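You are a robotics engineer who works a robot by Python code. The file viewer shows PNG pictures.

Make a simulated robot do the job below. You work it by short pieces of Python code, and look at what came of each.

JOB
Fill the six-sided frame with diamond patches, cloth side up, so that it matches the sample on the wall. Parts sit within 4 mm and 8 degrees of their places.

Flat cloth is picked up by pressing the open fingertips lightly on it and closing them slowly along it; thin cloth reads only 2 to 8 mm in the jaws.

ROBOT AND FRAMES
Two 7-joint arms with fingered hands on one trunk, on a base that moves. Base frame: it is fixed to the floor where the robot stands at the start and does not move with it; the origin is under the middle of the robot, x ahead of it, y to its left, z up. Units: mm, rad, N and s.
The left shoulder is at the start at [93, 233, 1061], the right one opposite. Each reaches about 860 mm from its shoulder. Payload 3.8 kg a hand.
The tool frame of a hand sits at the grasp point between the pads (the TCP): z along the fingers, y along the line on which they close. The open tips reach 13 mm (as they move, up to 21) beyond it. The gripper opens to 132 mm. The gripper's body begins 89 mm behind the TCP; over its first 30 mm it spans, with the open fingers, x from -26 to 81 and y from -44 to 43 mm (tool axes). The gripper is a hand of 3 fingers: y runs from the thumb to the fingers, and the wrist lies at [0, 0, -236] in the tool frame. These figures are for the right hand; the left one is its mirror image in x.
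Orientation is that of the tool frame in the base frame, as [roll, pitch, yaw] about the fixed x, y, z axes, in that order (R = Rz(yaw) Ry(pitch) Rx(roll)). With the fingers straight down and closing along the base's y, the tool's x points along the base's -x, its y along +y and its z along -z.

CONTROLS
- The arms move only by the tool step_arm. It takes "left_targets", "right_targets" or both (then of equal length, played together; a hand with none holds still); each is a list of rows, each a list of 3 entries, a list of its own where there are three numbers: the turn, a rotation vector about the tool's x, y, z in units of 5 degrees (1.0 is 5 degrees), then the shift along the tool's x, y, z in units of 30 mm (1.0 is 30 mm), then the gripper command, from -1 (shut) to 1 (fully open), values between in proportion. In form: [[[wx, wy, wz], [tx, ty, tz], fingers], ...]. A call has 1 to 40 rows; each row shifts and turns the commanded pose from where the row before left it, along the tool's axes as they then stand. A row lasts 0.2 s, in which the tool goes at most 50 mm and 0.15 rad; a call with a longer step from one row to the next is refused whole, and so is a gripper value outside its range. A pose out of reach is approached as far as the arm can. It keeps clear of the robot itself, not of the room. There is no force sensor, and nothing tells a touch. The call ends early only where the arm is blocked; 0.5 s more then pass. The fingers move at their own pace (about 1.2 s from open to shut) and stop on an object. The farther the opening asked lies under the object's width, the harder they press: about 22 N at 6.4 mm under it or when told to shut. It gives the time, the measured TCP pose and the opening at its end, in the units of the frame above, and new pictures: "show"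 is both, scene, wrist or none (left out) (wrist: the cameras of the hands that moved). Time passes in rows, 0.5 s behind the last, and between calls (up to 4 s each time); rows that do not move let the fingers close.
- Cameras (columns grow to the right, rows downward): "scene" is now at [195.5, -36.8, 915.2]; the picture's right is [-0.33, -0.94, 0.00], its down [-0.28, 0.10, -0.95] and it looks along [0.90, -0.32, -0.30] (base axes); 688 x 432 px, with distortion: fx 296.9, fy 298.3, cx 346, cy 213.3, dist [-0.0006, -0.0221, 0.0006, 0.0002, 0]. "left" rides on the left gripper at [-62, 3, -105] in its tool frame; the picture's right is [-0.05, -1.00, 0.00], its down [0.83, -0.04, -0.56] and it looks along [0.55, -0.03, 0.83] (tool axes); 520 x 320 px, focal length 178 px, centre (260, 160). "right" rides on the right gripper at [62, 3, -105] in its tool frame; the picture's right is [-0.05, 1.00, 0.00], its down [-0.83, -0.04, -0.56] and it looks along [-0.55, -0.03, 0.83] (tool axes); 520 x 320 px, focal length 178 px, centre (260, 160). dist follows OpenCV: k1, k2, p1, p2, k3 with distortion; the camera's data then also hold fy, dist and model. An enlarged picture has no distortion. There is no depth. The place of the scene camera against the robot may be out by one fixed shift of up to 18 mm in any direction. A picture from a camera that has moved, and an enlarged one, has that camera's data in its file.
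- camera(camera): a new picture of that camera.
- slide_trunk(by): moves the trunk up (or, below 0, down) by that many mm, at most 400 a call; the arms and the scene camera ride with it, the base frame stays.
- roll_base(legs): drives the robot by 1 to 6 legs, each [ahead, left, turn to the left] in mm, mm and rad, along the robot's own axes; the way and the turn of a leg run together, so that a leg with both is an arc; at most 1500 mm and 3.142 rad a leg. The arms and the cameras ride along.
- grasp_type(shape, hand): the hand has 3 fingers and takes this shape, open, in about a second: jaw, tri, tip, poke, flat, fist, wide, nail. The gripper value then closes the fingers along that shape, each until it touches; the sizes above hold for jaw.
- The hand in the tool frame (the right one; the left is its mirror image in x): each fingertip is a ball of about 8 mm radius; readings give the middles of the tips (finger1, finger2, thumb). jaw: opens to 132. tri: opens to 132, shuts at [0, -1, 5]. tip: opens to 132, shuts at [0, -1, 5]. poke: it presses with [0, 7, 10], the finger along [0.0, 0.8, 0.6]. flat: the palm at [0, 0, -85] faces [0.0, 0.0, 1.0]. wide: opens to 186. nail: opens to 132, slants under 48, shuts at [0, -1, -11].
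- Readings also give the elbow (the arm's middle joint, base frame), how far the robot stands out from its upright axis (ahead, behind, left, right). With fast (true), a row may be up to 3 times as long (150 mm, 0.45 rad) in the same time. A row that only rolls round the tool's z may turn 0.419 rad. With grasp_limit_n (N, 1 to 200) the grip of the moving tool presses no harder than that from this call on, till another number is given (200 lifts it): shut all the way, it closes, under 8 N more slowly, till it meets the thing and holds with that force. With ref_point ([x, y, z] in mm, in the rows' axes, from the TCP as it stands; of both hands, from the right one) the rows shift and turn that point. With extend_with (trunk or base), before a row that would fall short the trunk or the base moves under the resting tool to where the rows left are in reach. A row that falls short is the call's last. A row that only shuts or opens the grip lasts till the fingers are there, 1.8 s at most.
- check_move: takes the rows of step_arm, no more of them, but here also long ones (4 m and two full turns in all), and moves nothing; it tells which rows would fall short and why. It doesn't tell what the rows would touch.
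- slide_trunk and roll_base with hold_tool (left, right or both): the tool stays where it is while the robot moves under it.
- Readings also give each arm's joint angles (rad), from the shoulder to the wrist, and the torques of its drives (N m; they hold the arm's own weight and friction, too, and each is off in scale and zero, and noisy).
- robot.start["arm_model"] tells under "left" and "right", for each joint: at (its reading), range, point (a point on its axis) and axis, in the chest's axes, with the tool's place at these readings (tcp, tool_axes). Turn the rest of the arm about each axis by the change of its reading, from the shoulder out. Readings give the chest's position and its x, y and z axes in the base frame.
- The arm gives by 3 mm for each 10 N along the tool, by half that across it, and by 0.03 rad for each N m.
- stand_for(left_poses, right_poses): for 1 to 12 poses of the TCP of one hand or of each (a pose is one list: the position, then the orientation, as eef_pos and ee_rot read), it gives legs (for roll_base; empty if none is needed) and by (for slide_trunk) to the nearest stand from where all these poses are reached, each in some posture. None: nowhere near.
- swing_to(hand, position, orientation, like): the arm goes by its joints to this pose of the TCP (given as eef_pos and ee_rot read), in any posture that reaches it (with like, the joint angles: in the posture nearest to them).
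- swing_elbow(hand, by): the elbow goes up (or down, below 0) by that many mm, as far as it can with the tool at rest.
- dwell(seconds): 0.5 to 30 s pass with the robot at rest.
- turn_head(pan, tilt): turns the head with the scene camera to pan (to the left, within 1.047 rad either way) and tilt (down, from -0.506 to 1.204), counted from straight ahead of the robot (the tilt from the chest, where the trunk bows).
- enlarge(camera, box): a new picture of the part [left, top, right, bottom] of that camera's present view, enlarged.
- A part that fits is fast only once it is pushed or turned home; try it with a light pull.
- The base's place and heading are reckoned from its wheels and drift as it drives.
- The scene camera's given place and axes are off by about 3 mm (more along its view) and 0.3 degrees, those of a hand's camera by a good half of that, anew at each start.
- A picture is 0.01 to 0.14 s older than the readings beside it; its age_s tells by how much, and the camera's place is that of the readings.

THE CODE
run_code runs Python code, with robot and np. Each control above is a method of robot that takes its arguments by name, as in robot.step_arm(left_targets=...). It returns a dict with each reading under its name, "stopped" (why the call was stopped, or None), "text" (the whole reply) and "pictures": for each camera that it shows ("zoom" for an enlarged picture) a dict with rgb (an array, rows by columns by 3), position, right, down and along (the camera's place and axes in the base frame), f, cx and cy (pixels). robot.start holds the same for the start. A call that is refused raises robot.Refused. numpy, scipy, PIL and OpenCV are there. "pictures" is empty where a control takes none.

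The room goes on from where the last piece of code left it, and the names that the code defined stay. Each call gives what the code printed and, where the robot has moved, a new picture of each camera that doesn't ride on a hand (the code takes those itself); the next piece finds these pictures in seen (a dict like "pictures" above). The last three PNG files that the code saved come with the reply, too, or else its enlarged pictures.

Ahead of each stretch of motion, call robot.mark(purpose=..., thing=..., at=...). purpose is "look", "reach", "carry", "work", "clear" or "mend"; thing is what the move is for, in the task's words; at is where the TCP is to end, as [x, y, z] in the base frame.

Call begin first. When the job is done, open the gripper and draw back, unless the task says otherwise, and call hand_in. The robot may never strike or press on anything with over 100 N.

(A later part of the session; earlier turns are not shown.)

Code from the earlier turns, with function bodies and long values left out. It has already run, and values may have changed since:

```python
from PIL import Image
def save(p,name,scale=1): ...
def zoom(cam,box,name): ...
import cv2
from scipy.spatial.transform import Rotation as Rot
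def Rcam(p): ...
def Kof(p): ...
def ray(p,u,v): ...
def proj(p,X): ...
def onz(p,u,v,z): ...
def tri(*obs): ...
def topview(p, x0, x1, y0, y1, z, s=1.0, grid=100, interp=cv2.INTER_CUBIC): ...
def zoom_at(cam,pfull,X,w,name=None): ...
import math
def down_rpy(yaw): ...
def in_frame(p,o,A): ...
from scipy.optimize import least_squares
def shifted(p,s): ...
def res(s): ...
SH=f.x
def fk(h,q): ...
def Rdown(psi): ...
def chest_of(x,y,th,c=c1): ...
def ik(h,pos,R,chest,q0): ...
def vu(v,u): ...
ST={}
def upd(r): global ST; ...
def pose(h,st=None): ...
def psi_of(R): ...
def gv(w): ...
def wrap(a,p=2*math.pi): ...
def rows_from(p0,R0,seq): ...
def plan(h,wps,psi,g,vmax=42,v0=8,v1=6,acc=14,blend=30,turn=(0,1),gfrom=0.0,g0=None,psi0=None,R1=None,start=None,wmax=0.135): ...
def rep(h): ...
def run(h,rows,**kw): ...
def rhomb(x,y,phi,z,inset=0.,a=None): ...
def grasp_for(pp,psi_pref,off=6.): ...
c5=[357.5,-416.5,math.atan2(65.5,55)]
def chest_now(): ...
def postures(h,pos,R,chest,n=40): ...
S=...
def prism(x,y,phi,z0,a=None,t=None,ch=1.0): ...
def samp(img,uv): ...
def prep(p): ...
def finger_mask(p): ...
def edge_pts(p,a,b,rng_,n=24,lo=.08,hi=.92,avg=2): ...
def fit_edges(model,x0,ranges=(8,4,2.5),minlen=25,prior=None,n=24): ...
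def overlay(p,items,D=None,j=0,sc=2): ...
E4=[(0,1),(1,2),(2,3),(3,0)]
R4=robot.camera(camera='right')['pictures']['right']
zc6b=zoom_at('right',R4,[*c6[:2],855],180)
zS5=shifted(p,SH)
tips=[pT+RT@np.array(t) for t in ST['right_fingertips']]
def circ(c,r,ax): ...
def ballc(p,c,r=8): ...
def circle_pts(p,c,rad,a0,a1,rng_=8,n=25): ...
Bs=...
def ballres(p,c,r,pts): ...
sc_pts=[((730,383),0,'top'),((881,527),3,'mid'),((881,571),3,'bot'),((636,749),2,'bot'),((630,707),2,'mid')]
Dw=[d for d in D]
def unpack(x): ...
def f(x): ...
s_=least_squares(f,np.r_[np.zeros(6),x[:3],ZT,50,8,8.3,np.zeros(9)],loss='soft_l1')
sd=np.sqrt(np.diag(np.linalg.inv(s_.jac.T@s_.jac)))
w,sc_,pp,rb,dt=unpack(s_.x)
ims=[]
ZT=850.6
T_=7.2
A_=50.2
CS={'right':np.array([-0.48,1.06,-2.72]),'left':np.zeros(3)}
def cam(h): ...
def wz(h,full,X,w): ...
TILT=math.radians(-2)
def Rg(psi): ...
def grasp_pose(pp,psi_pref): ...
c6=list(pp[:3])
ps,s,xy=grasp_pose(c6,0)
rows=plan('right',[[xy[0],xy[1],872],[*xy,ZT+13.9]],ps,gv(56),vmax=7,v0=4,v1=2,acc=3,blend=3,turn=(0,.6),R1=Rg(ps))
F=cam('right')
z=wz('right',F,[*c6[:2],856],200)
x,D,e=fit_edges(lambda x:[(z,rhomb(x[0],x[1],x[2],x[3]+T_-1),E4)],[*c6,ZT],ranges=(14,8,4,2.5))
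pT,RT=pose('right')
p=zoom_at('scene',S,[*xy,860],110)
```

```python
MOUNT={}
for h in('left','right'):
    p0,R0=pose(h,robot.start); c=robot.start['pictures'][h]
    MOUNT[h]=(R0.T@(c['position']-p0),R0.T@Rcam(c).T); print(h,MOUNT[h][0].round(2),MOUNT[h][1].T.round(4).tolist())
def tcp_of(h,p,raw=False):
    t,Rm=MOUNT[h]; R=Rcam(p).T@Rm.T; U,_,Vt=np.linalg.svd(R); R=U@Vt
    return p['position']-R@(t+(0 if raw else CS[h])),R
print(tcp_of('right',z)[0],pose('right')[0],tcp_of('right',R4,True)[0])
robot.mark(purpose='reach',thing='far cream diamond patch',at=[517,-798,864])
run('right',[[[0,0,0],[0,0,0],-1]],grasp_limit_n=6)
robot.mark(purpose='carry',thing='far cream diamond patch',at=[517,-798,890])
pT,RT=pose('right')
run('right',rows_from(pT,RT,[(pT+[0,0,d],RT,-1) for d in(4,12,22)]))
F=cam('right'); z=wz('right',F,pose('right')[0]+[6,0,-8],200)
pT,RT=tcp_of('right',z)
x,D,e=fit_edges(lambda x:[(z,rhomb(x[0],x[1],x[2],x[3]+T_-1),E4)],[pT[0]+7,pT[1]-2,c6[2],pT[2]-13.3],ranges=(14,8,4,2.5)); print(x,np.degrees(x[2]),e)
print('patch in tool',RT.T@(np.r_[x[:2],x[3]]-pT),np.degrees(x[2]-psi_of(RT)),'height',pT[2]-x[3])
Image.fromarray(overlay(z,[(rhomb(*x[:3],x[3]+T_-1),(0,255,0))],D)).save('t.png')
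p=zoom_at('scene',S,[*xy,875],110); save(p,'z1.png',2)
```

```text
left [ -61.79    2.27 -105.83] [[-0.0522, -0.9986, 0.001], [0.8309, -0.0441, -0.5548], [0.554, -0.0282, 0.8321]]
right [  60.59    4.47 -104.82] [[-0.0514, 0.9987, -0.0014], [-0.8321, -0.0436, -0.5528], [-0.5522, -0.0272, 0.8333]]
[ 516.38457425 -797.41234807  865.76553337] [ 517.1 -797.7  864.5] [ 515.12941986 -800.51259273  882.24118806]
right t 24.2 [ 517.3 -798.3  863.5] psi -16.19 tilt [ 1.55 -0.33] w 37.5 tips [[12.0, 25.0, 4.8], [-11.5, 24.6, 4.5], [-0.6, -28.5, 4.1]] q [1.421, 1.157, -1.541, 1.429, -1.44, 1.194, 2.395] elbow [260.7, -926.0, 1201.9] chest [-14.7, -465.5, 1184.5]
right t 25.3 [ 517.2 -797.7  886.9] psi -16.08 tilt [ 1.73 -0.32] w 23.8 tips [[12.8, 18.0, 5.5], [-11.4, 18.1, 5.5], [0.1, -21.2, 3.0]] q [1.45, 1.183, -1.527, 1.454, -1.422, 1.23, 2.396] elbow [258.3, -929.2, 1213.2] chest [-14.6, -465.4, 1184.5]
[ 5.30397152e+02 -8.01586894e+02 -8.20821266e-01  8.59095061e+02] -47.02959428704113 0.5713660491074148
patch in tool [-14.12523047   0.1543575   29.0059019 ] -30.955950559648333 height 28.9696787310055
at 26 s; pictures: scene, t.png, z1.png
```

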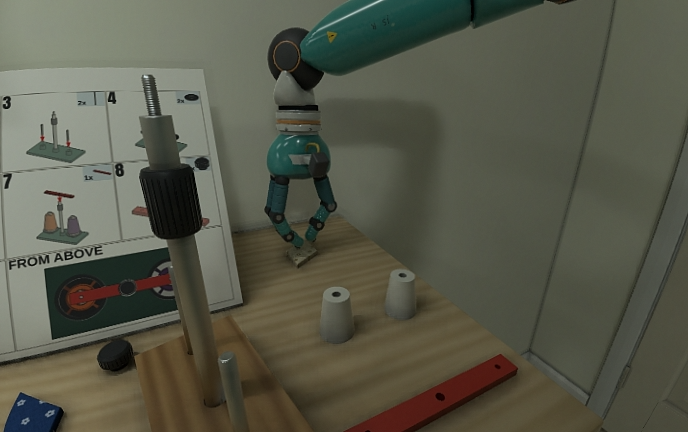

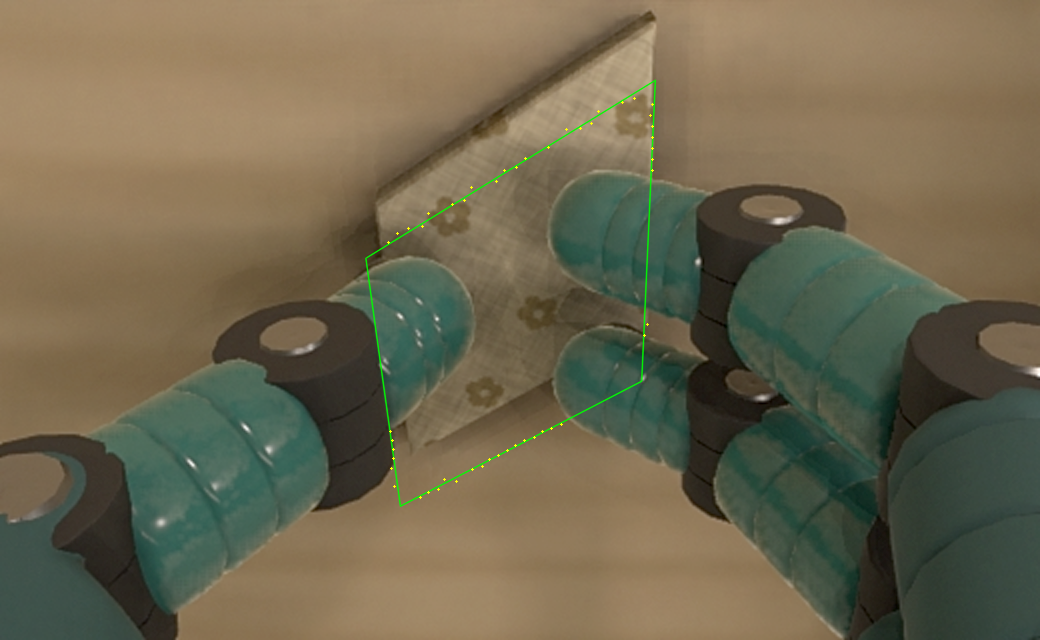

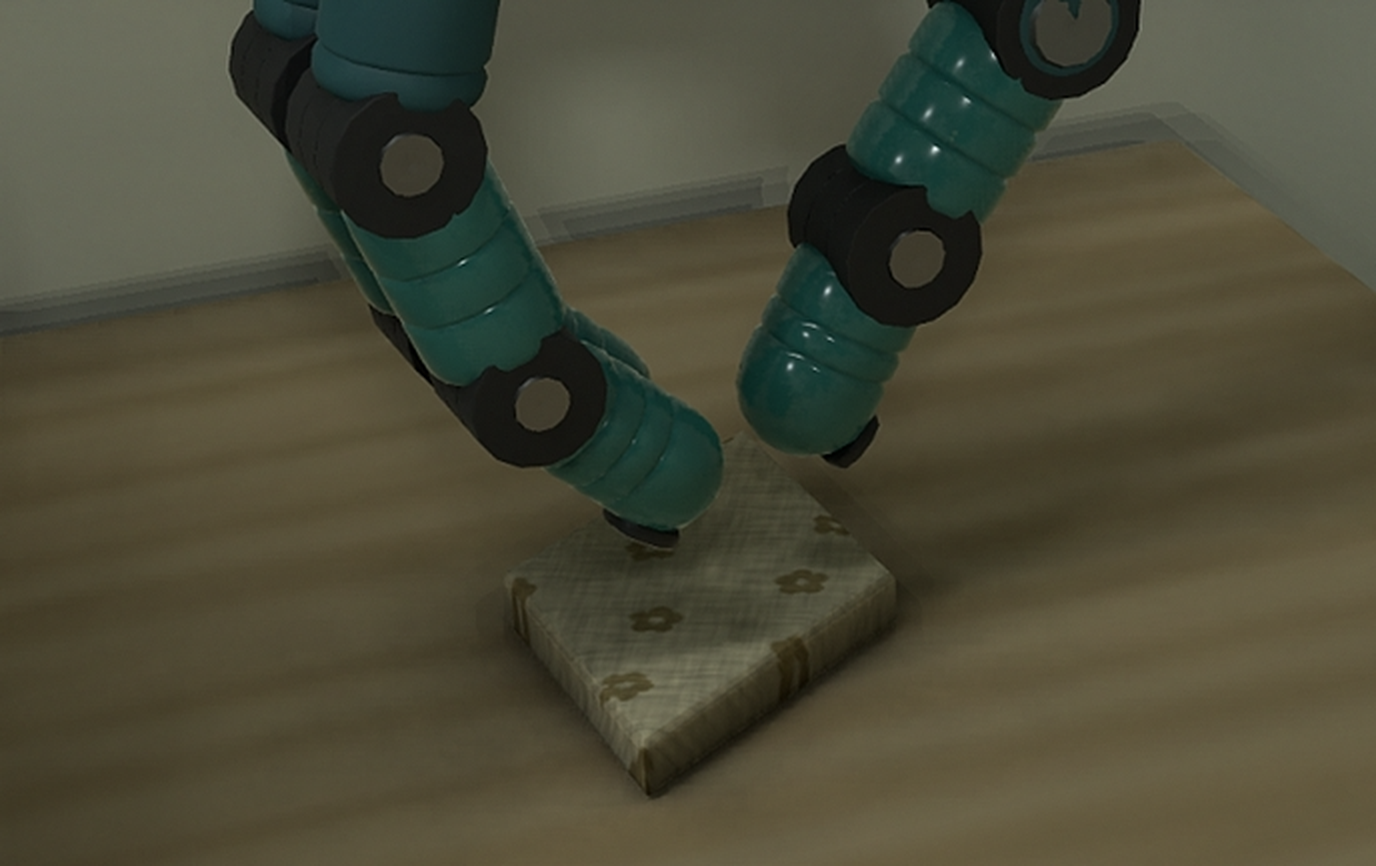

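```python
mR=(MOUNT['right'][1]+np.diag([-1,1,1])@MOUNT['left'][1]@np.diag([-1,1,1])*1)/2 if False else None
def mk(r_,d_):
    r_=np.array(r_);d_=np.array(d_); M=np.array([r_,d_,np.cross(r_,d_)]).T; U,_,Vt=np.linalg.svd(M); return U@Vt
MOUNT={'right':(np.array([62.2,2.5,-107.7]),mk([-0.0518,0.9987,-0.0002],[-0.8315,-0.0436,-0.5538])),
       'left':(np.array([-62.,3.,-105.]),mk([-0.0518,-0.9987,0.0002],[0.8315,-0.0436,-0.5538]))}
print(MOUNT['right'][1].T.round(3),MOUNT['left'][1].T.round(3))
def tcp_of(h,p):
    t,Rm=MOUNT[h]; R=Rcam(p).T@Rm.T; U,_,Vt=np.linalg.svd(R); R=U@Vt
    return p['position']-R@t,R
def cam(h): return robot.camera(camera=h)['pictures'][h]
def wz(h,full,X,w): return zoom_at(h,full,X,w)
def fit_cream(z,x0,ranges=(14,8,4,2.5)):
    return fit_edges(lambda x:[(z,rhomb(x[0],x[1],x[2],x[3]+T_-1),E4)],x0,ranges=ranges)
F=cam('right'); z=wz('right',F,[524,-800,856],200); pT,RT=tcp_of('right',z)
x,D,e=fit_edges(lambda x:[(z,rhomb(x[0],x[1],x[2],pT[2]-36.6+T_-1),E4)],[523,-800,c6[2]],ranges=(20,12,8,4)); print(x,e)
x,D,e=fit_cream(z,[*x,pT[2]-36.6],(4,2.5)); print(x,e,'height',pT[2]-x[3])
Image.fromarray(overlay(z,[(rhomb(*x[:3],x[3]+T_-1),(0,255,0))],D)).save('t.png')
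```

```text
[[-0.052  0.999 -0.   ]
 [-0.832 -0.043 -0.554]
 [-0.553 -0.029  0.833]] [[-0.052 -0.999  0.   ]
 [ 0.832 -0.043 -0.554]
 [ 0.553 -0.029  0.833]]
[ 524.29470793 -799.14582928   -0.8049341 ] 0.3233194491709783
[ 5.24112838e+02 -7.99130180e+02 -8.06271981e-01  8.49000250e+02] 0.16527056364111492 height 36.18403417027628
at 26 s; pictures: t.png
```

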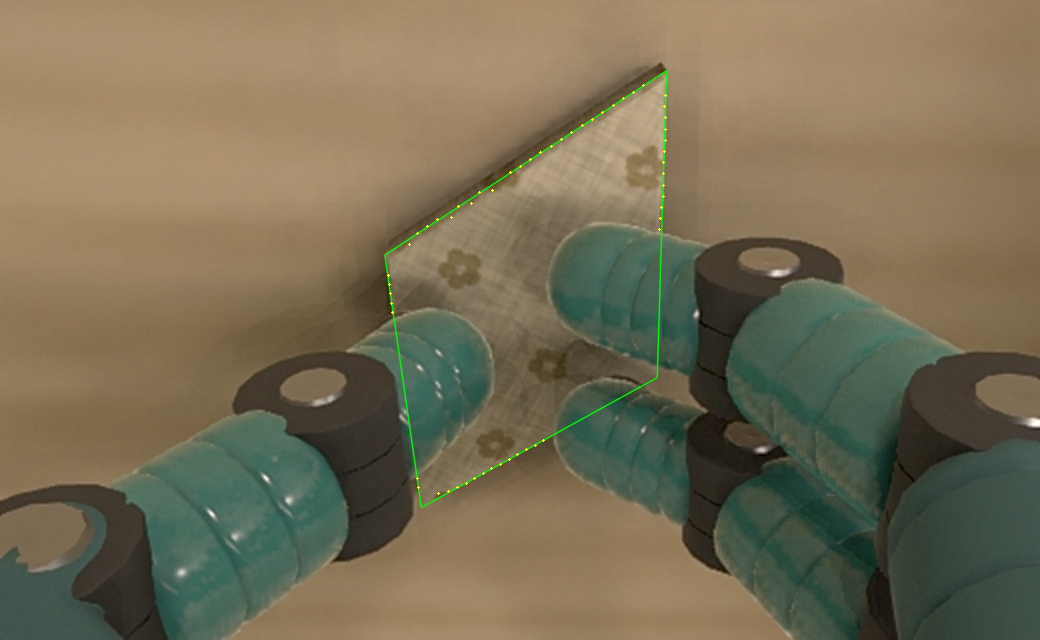

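```python
robot.mark(purpose='mend',thing='far cream diamond patch',at=[518,-797,861])
ps,s,xy=grasp_pose(x,0)
rows=plan('right',[[*xy,x[3]+11.3]],ps,gv(54),vmax=7,v0=2,v1=2,acc=2,R1=Rg(ps),start=(pT,RT)); print(len(rows))
rows=[[[0,0,0],[0,0,0],gv(54)]]+rows
tq0=np.array(ST['right_joint torques'])
run('right',rows); print(tq0,ST['right_joint torques'])
F=cam('right'); z=wz('right',F,[*x[:2],856],200); pT,RT=tcp_of('right',z)
x,D,e=fit_cream(z,[*x[:3],pT[2]-13]); print(x,e,'height',pT[2]-x[3],'in tool',RT.T@(np.r_[x[:2],x[3]]-pT),np.degrees(x[2]-psi_of(RT)))
Image.fromarray(overlay(z,[(rhomb(*x[:3],x[3]+T_-1),(0,255,0))],D)).save('t.png')
zS6=zoom_at('scene',S,[*xy,860],110); Image.fromarray(overlay(zS6,[])).save('z1.png')
```

```text
7
right t 28.4 [ 517.  -796.9  865.1] psi -16.42 tilt [ 1.7  -0.62] w 53.7 tips [[12.1, 35.4, 5.0], [-12.7, 35.4, 4.9], [0.5, -35.8, 3.9]] q [1.414, 1.159, -1.534, 1.433, -1.443, 1.192, 2.402] elbow [259.0, -927.3, 1199.5] chest [-14.0, -464.1, 1184.8]
[ 2.138e+01  6.060e+00  4.100e+00 -9.500e-01 -1.000e-02  4.000e-02
 -1.000e-02] [17.45, 4.67, 2.45, -0.89, -0.25, -0.55, -0.01]
[ 5.23667717e+02 -7.99288792e+02 -8.02733630e-01  8.49298035e+02] 0.2704500928988566 height 14.078786611398414 in tool [-6.21729303 -1.30358405 14.0666008 ] -29.604900116269835
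at 28 s; pictures: scene, t.png, z1.png
```

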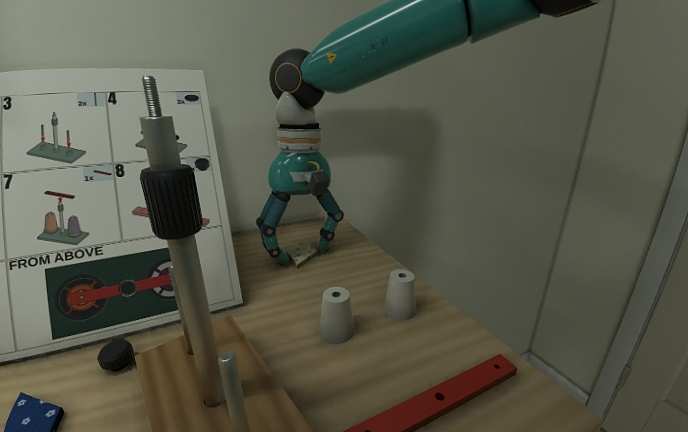

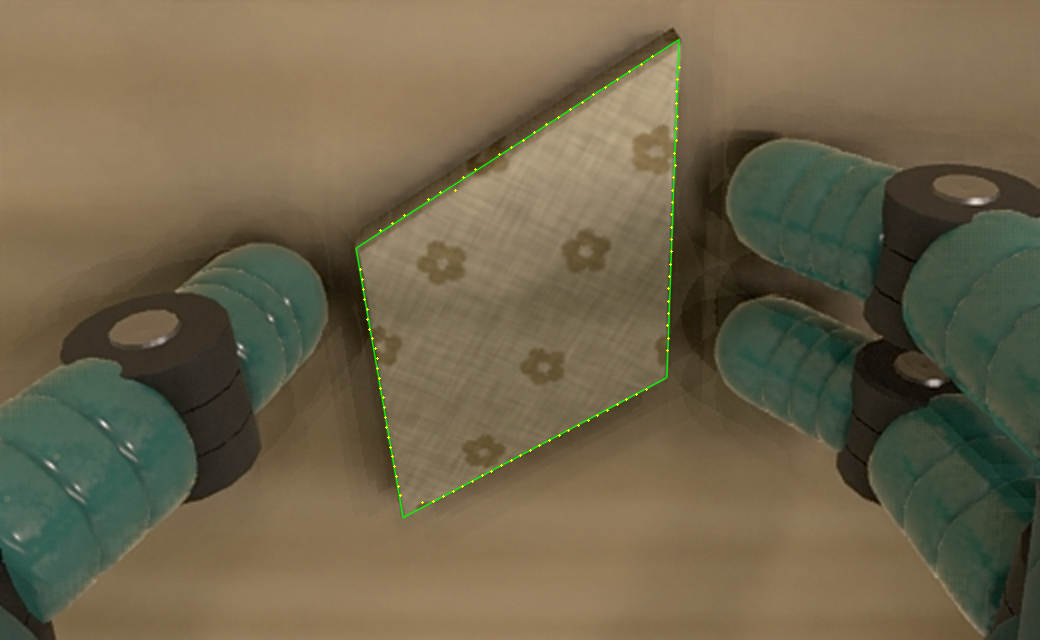

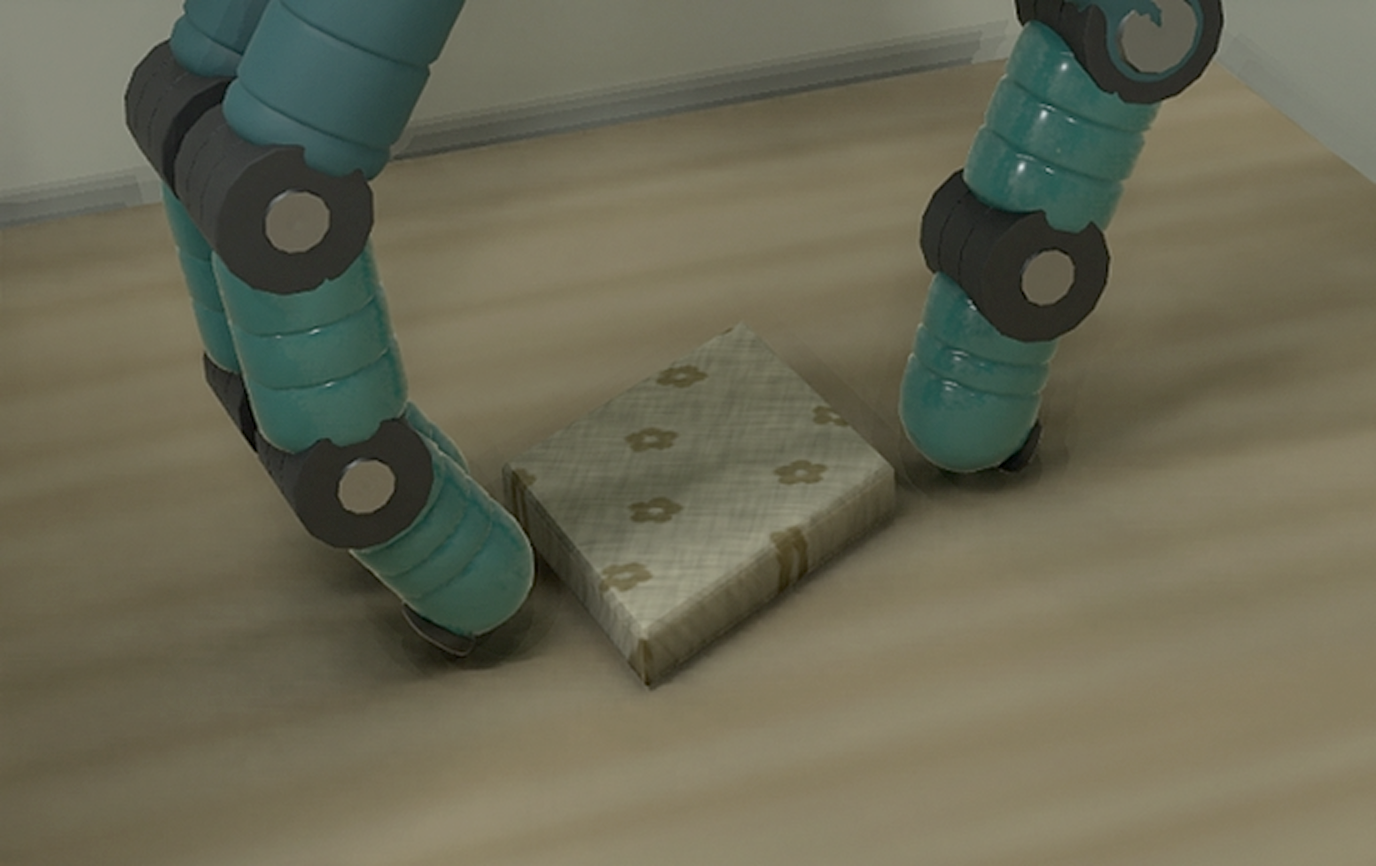

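```python
robot.mark(purpose='mend',thing='far cream diamond patch',at=[518,-797,853])
run('right',rows_from(pT,RT,[(pT+[0,0,d],Rdown(ps),gv(54)) for d in(7,15,19)]))
upd(robot.grasp_type(shape='nail',hand='right')); rep('right')
run('right',[[[0,0,0],[0,0,0],gv(49)]])
F=cam('right'); z=wz('right',F,[*x[:2],860],200); pT,RT=tcp_of('right',z)
x,D,e=fit_edges(lambda x:[(z,rhomb(x[0],x[1],x[2],pT[2]-31+T_-1),E4)],x[:3],ranges=(20,12,8,4))
x,D,e=fit_cream(z,[*x,pT[2]-31],(6,4,2.5)); print(x,e,'height',pT[2]-x[3],'in tool',RT.T@(np.r_[x[:2],x[3]]-pT),np.degrees(x[2]-psi_of(RT)))
Image.fromarray(overlay(z,[(rhomb(*x[:3],x[3]+T_-1),(0,255,0))],D)).save('t.png')
zS7=zoom_at('scene',S,[*xy,875],110); Image.fromarray(overlay(zS7,[])).save('z1.png')
```

```text
right t 29.4 [ 517.6 -798.3  880. ] psi -16.36 tilt [ 0.39 -0.23] w 52.8 tips [[12.1, 35.4, 5.0], [-12.7, 35.4, 4.9], [0.0, -35.3, 5.5]] q [1.445, 1.166, -1.534, 1.449, -1.447, 1.234, 2.421] elbow [264.0, -924.8, 1210.3] chest [-14.0, -464.4, 1185.2]
right t 30.3 [ 517.5 -798.1  880.5] psi -16.36 tilt [ 0.5  -0.26] w 131.7 tips [[11.7, 72.2, 5.3], [-11.8, 71.8, 5.7], [-0.4, -74.6, 5.3]] q [1.445, 1.166, -1.534, 1.447, -1.447, 1.234, 2.421] elbow [264.0, -924.8, 1210.3] chest [-14.2, -464.4, 1185.2]
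right t 32.6 [ 517.5 -798.1  880.3] psi -16.36 tilt [ 0.39 -0.23] w 49.0 tips [[11.7, 31.7, -11.4], [-12.2, 32.0, -11.3], [0.7, -33.4, -9.7]] q [1.445, 1.166, -1.534, 1.447, -1.447, 1.234, 2.421] elbow [264.0, -924.8, 1210.3] chest [-14.2, -464.4, 1185.2]
[ 5.22697485e+02 -7.99538551e+02 -8.04617581e-01  8.48892215e+02] 0.18624330492116625 height 29.78295408912959 in tool [-5.80704854 -1.05930862 29.78308132] -29.693614930217745
at 33 s; pictures: scene, t.png, z1.png
```

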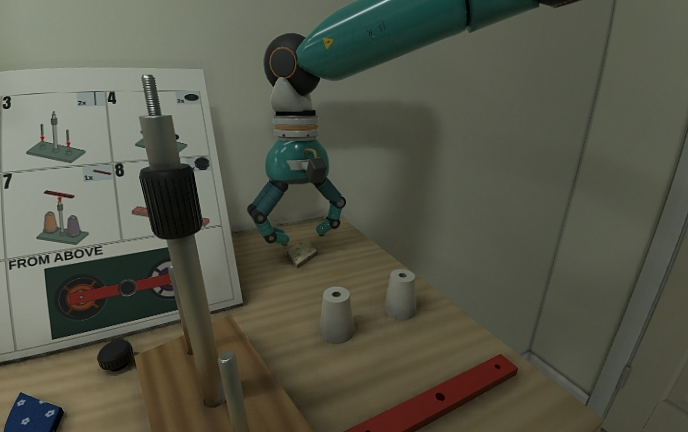

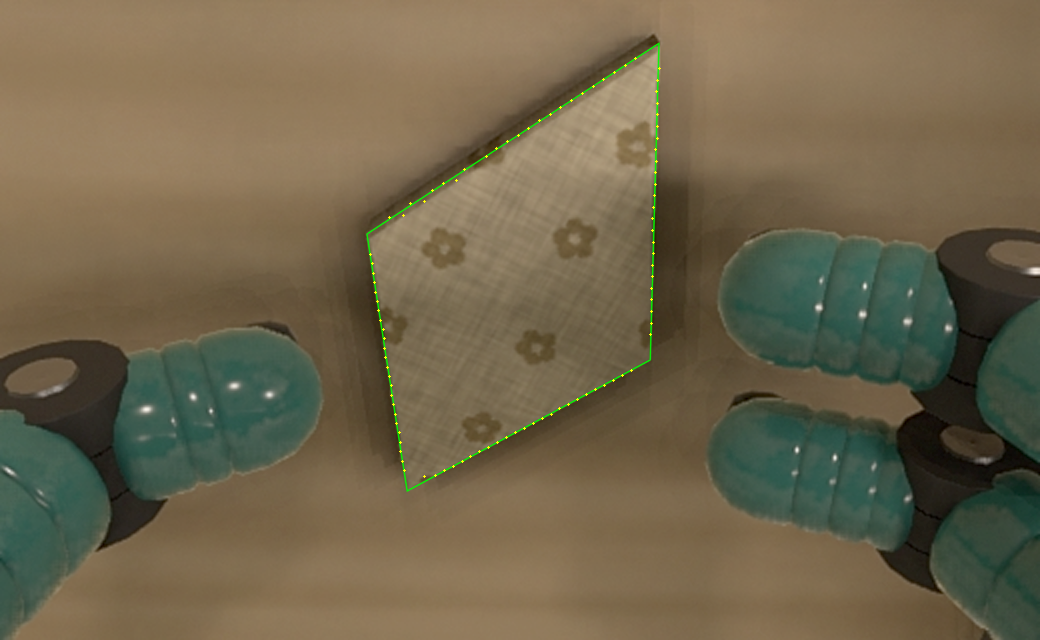

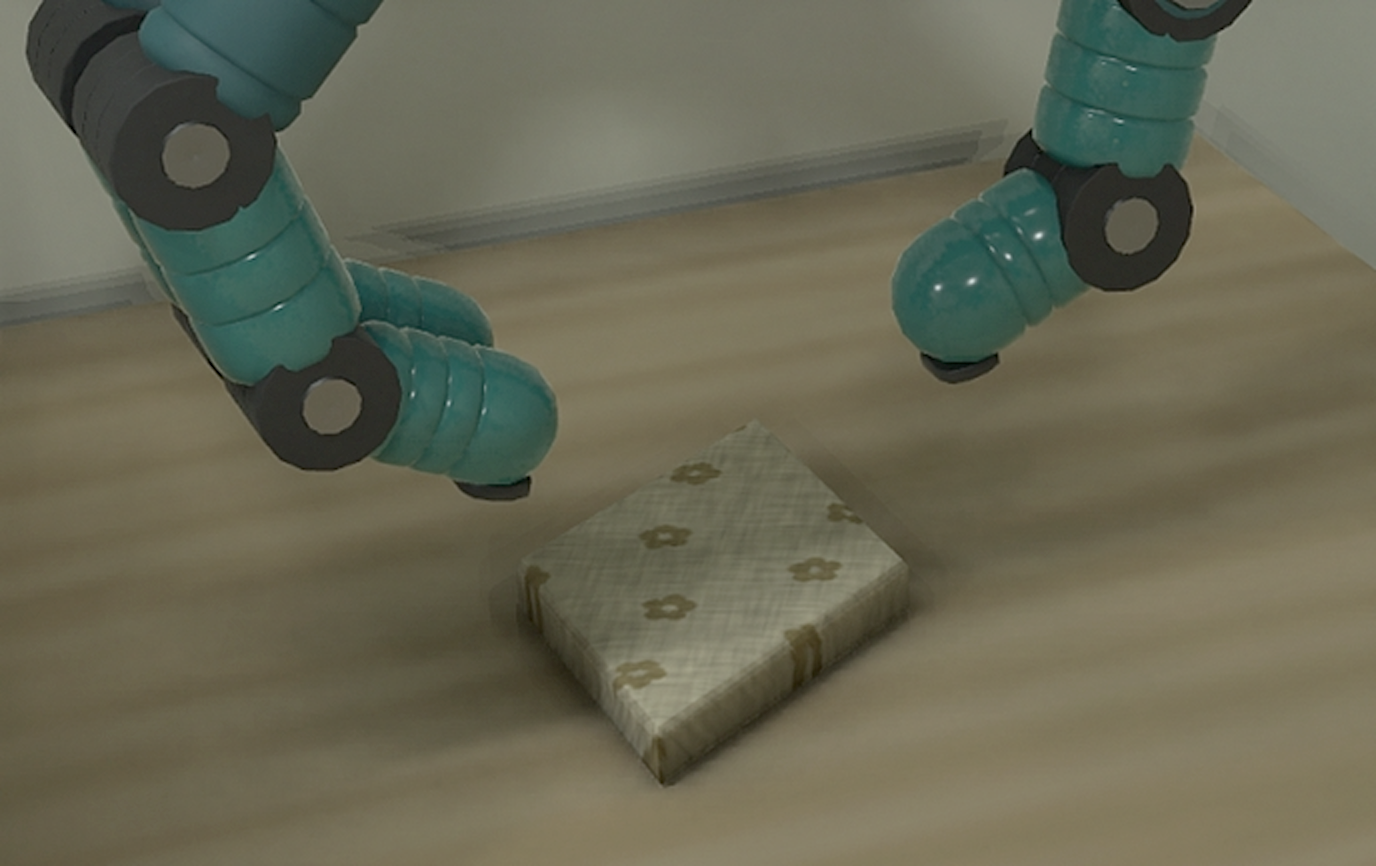

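```python
TILT=math.radians(1.5); HG=2.3
ps,s,xy=grasp_pose(x,0)
rows=plan('right',[[*xy,x[3]+HG]],ps,gv(49),vmax=9,v0=4,v1=2,acc=4,R1=Rg(ps),turn=(0,.7),start=(pT,RT)); print(len(rows))
run('right',rows)
def look_cream(h,x,hgt,w=200,name='t.png'):
    F=cam(h); z=wz(h,F,[*x[:2],tcp_of(h,F)[0][2]-hgt+6],w); pT,RT=tcp_of(h,z)
    x,D,e=fit_edges(lambda x:[(z,rhomb(x[0],x[1],x[2],pT[2]-hgt+T_-1),E4)],x[:3],ranges=(20,12,8,4))
    x,D,e=fit_cream(z,[*x,pT[2]-hgt],(6,4,2.5)); print(x.round(2),'res %.2f height %.2f'%(e,pT[2]-x[3]),'in tool',(RT.T@(np.r_[x[:2],x[3]]-pT)).round(2),'%.2f'%np.degrees(wrap(x[2]-psi_of(RT),math.pi)))
    if name: Image.fromarray(overlay(z,[(rhomb(*x[:3],x[3]+T_-1),(0,255,0))],D)).save(name)
    return x,pT,RT,z
x,pT,RT,z=look_cream('right',x,HG,name='t0.png')
if abs(pT[2]-x[3]-HG)<1.2:
    run('right',[[[0,0,0],[0,0,0],-1]],grasp_limit_n=5)
    x,pT,RT,z=look_cream('right',x,HG)
    zS8=zoom_at('scene',S,[*xy,860],110); Image.fromarray(overlay(zS8,[])).save('z1.png')
```

```text
5
right t 33.9 [ 516.  -798.7  852.8] psi -16.02 tilt [-1.47  0.6 ] w 49.3 tips [[11.4, 32.1, -9.9], [-11.6, 31.4, -10.4], [0.5, -34.2, -10.9]] q [1.442, 1.119, -1.59, 1.415, -1.47, 1.201, 2.429] elbow [271.5, -917.9, 1199.4] chest [-13.7, -464.4, 1184.9]
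[ 5.2474e+02 -7.9912e+02 -8.1000e-01  8.4847e+02] res 0.25 height 2.10 in tool [-6.3  -0.46  2.1 ] -30.13
right t 35.2 [ 516.  -798.6  852.8] psi -16.02 tilt [-1.47  0.6 ] w 35.3 tips [[12.1, 25.6, -10.7], [-12.6, 25.2, -11.2], [0.3, -28.0, -11.6]] q [1.442, 1.121, -1.59, 1.415, -1.47, 1.201, 2.429] elbow [271.5, -917.9, 1199.4] chest [-13.7, -464.4, 1184.9]
[ 5.2440e+02 -7.9907e+02 -8.0000e-01  8.4947e+02] res 0.23 height 1.11 in tool [-5.93 -0.6   1.11] -29.91
at 35 s; pictures: scene, t0.png, t.png, z1.png
```

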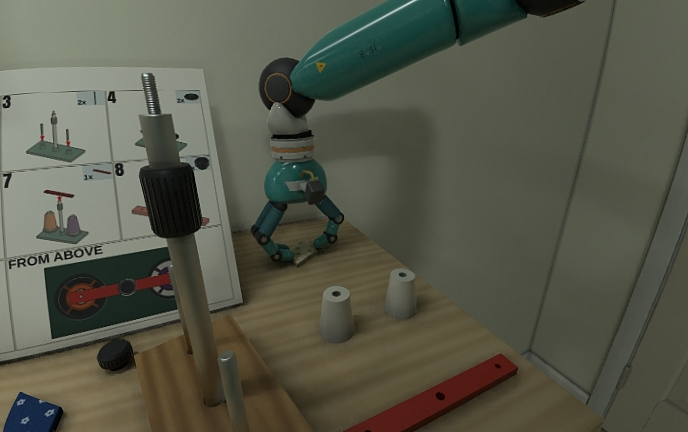

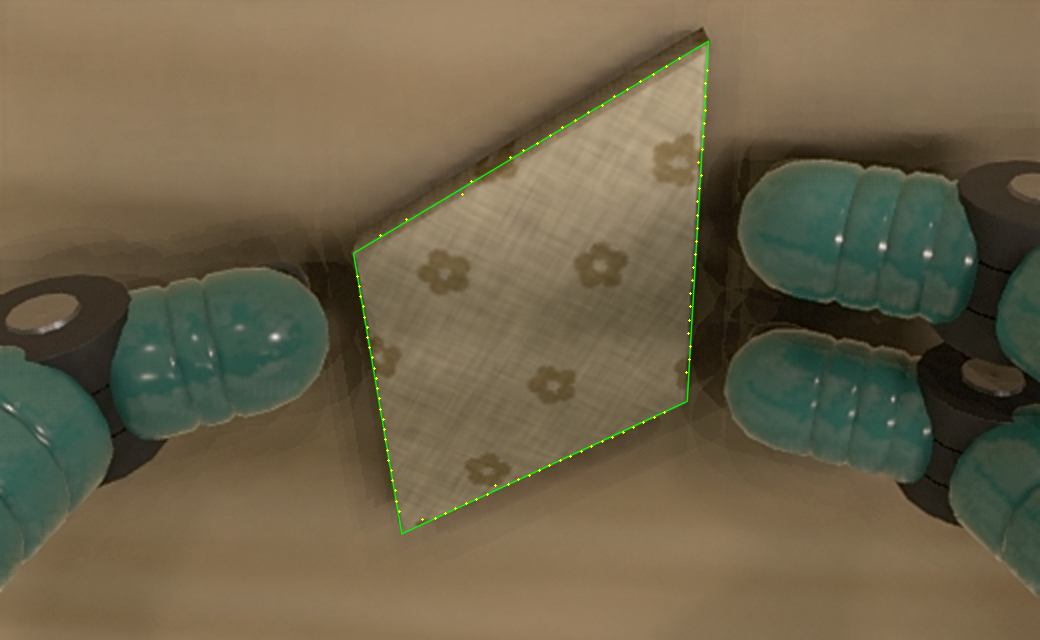

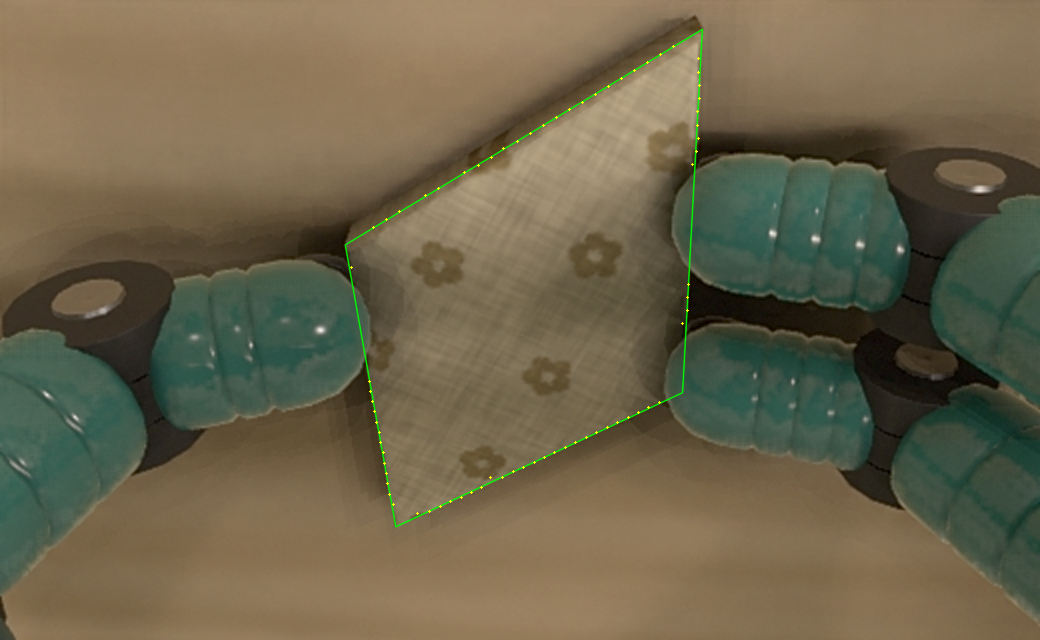

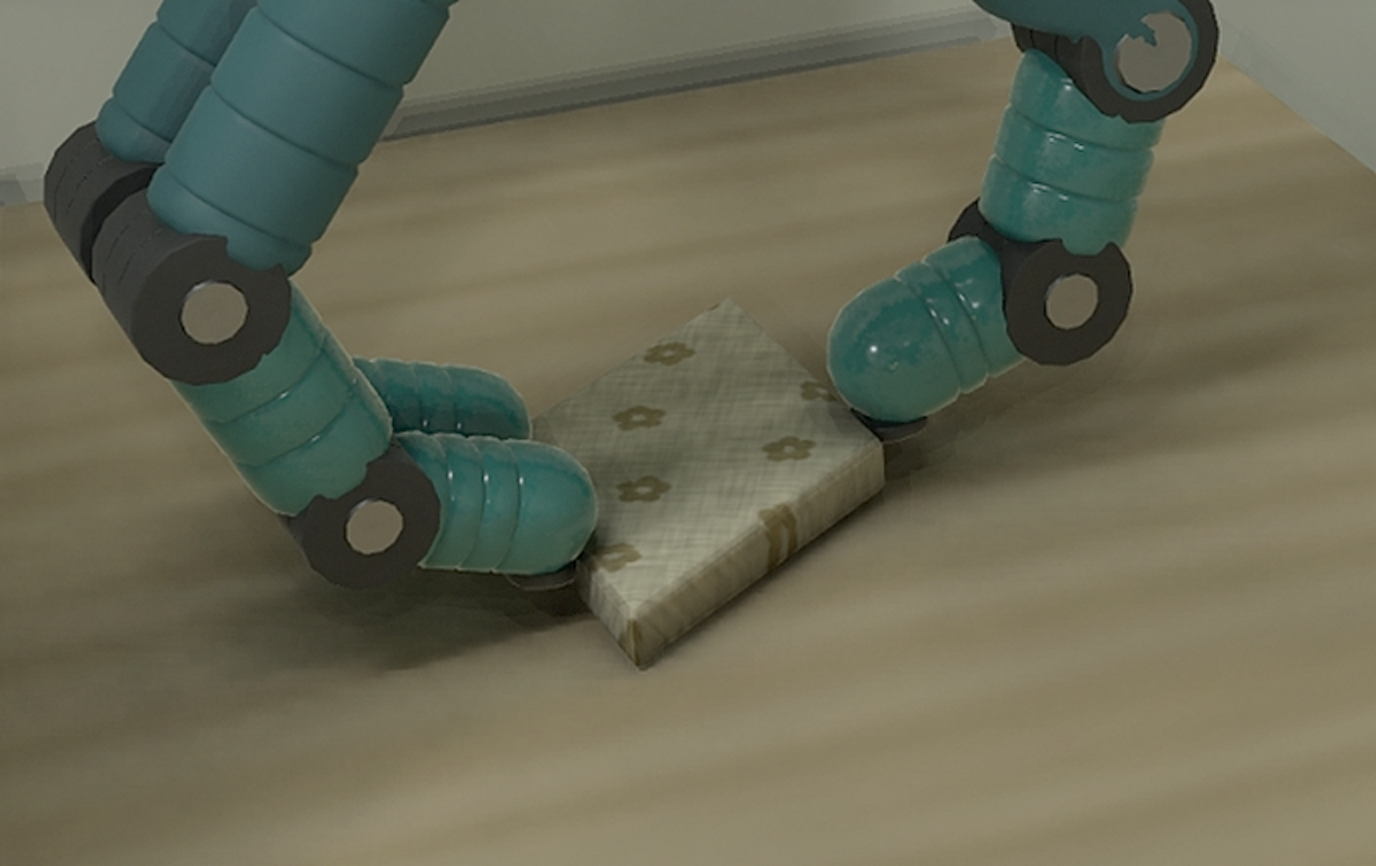

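```python
held={'right':(RT.T@(np.r_[x[:2],x[3]]-pT),wrap(x[2]-psi_of(RT),math.pi))}
robot.mark(purpose='reach',thing='near cream diamond patch',at=[363,-414,853])
upd(robot.grasp_type(shape='nail',hand='left'))
psl,sl,xyl=grasp_pose(c5,0.3); print(np.degrees(psl),sl,xyl)
pr,Rr0=pose('right')
rowsR=plan('right',[pr+[0,0,120],[455,-745,1150]],psi_of(Rr0),-1,vmax=32,v0=4,acc=6,blend=70,R1=Rr0)
rowsL=plan('left',[[xyl[0],xyl[1]+5,1020],[*xyl,885]],psl,gv(49),vmax=34,blend=80,R1=Rg(psl))
def pad(a,b):
    n=max(len(a),len(b)); return [r_+[[[0,0,0],[0,0,0],r_[-1][2]]]*(n-len(r_)) for r_ in(a,b)]
print(len(rowsR),len(rowsL)); rowsR,rowsL=pad(rowsR,rowsL)
cm=robot.check_move(left_targets=rowsL,right_targets=rowsR); print(cm['text'])
```

```text
19.97999959631099 -1 [ 362.89968725 -413.79197902]
15 13
every row is in reach
left fingertips at the last pose, as now bent (base frame): [[349.0, -341.0, 878.0], [326.0, -350.0, 878.0], [388.0, -486.0, 883.0]]
right fingertips at the last pose, as now bent (base frame): [[453.0, -717.0, 1160.0], [476.0, -724.0, 1160.0], [450.0, -771.0, 1163.0]]
at 36 s; pictures: scene
```

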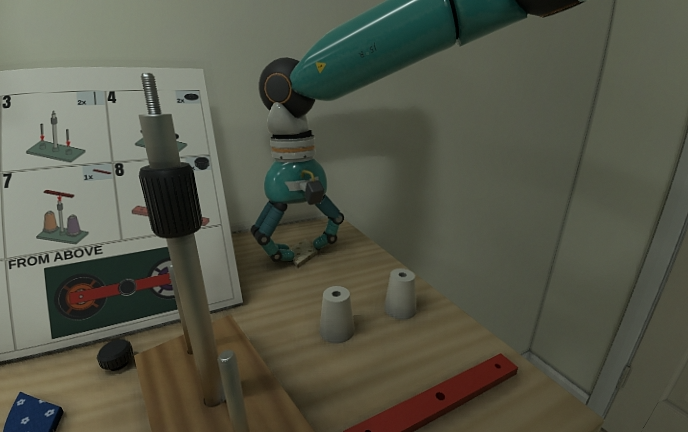

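```python
rowsR=rows_from(pr,Rr0,[(pr+[0,0,d],Rr0,-1) for d in(4,11,19,25)])
rowsL=plan('left',[[xyl[0],xyl[1]+5,1020],[*xyl,885]],psl,gv(49),vmax=34,blend=80,R1=Rg(psl))
rowsR,rowsL=pad(rowsR,rowsL)
upd(robot.step_arm(left_targets=rowsL,right_targets=rowsR)); rep('left'); rep('right')
x,pT,RT,zR=look_cream('right',x,1.1,name='t0.png')
xl,pL,RL,zL=look_cream('left',np.array(c5),35)
```

```text
left t 39.8 [ 363.  -414.1  884.4] psi 19.97 tilt [-1.43 -0.7 ] w 49.6 tips [[-12.4, 32.2, -9.6], [11.7, 32.1, -9.6], [-0.1, -34.2, -10.7]] q [1.539, 0.742, -1.478, 1.997, -1.695, 1.33, 0.36] elbow [332.4, -120.0, 1188.2] chest [-14.0, -464.3, 1185.1]
right t 39.8 [ 517.2 -798.4  877.8] psi -16.02 tilt [-1.47  0.6 ] w 34.9 tips [[12.1, 25.6, -10.7], [-12.6, 25.2, -11.2], [0.3, -28.0, -11.6]] q [1.475, 1.145, -1.578, 1.436, -1.45, 1.243, 2.429] elbow [268.0, -921.6, 1211.0] chest [-14.0, -464.3, 1185.1]
[ 5.2468e+02 -8.0026e+02 -8.0000e-01  8.7218e+02] res 0.48 height 2.29 in tool [-6.63 -0.69  2.31] -29.89
[ 356.07 -416.      0.87  846.45] res 0.20 height 37.55 in tool [ 6.4   1.3  37.51] 29.59
at 40 s; pictures: scene, t0.png, t.png
```

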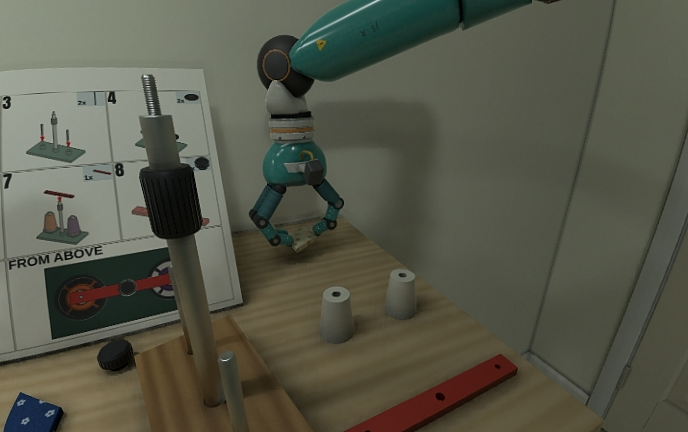

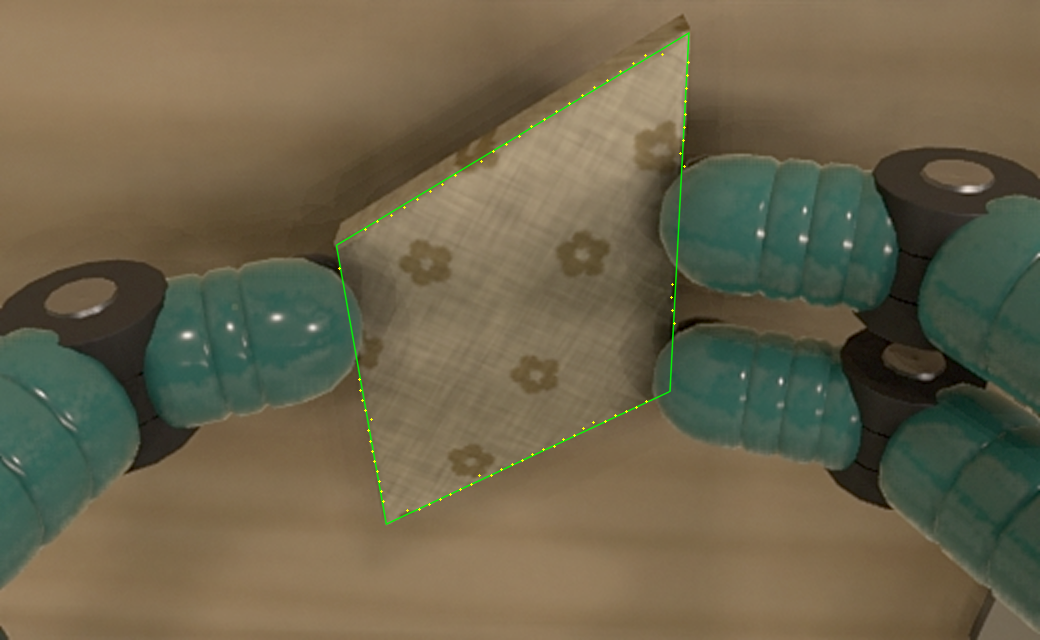

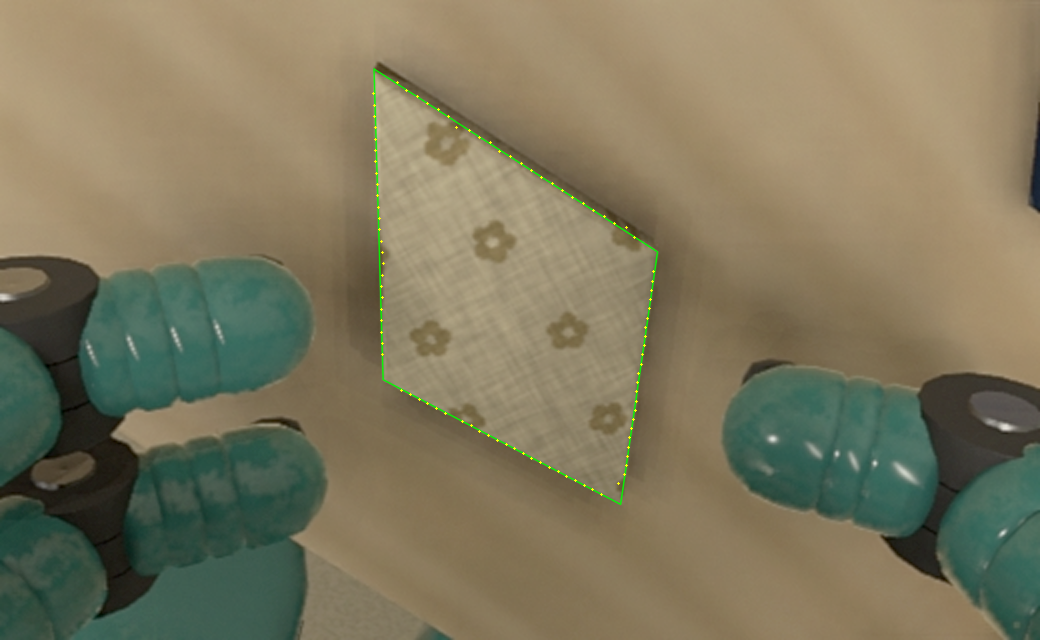

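```python
def tool_pic(h,p):
    """the picture with its camera given in the tool frame"""
    q=dict(p); t,Rm=MOUNT[h]; q['position']=t.copy(); q['right'],q['down'],q['along']=Rm.T; return q
def ball_obs(h,p,tips):
    q=tool_pic(h,p); out=[]
    for i,t in enumerate(tips):
        c=proj(q,t)[0]; rad=np.linalg.norm(proj(q,np.array(t)+8*q['right'])[0]-c)
        inward=0 if c[0]<q['cx'] else 180
        for it in range(3):
            pts=circle_pts(p,c,rad,inward-55,inward+55,(9,5,4)[it])
            s=least_squares(lambda v:np.linalg.norm(pts-v,axis=1)-rad,c,loss='soft_l1',f_scale=.5); c=s.x
        out.append(pts)
    return out
def calib(h,p,tips):
    obs=ball_obs(h,p,tips); q=tool_pic(h,p)
    def f(x):
        w=shifted(q,x[:3]); dt=x[3:].reshape(3,3)
        return np.concatenate([ballres(w,np.array(t)+d,8.0,o)/0.15 for t,d,o in zip(tips,dt,obs)]+[dt.ravel()/0.4,x[:3]/5])
    s=least_squares(f,np.zeros(12),loss='soft_l1'); sd=np.sqrt(np.diag(np.linalg.inv(s.jac.T@s.jac)))
    w=shifted(q,s.x[:3]); im=overlay(w,[(ballc(w,np.array(t)+d),(255,0,0)) for t,d in zip(tips,s.x[3:].reshape(3,3))])
    for o in obs:
        for z_ in o: cv2.circle(im,(int(z_[0]*2),int(z_[1]*2)),1,(255,255,0),-1)
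    return w['position'],sd[:3],im
for h,p in(('left',zL),('right',zR),):
    t,sd,im=calib(h,p,ST[h+'_fingertips']); print(h,t.round(2),sd.round(2)); Image.fromarray(im).save(h+'.png')
def rect_patch(p,x,zt,s=8):
    gx,gy=np.meshgrid(np.arange(-48,48,1/s)+.5/s,np.arange(-30,30,1/s)+.5/s); c,s_=math.cos(x[2]),math.sin(x[2])
    X=np.c_[x[0]+gx.ravel()*c+gy.ravel()*s_,x[1]+gx.ravel()*s_-gy.ravel()*c,np.full(gx.size,zt)]
    uv=(proj(p,X)-.5).reshape(*gx.shape,2).astype(np.float32); return cv2.remap(p['rgb'],uv[...,0].copy(),uv[...,1].copy(),cv2.INTER_CUBIC)
Image.fromarray(np.vstack([rect_patch(zL,xl,xl[3]+T_),rect_patch(zR,x,x[3]+T_)])).save('t.png')
```

```text
left [ -62.91    1.65 -107.11] [0.79 0.3  1.07]
right [  63.41    1.93 -107.68] [0.88 0.34 1.4 ]
at 40 s; pictures: left.png, right.png, t.png
```

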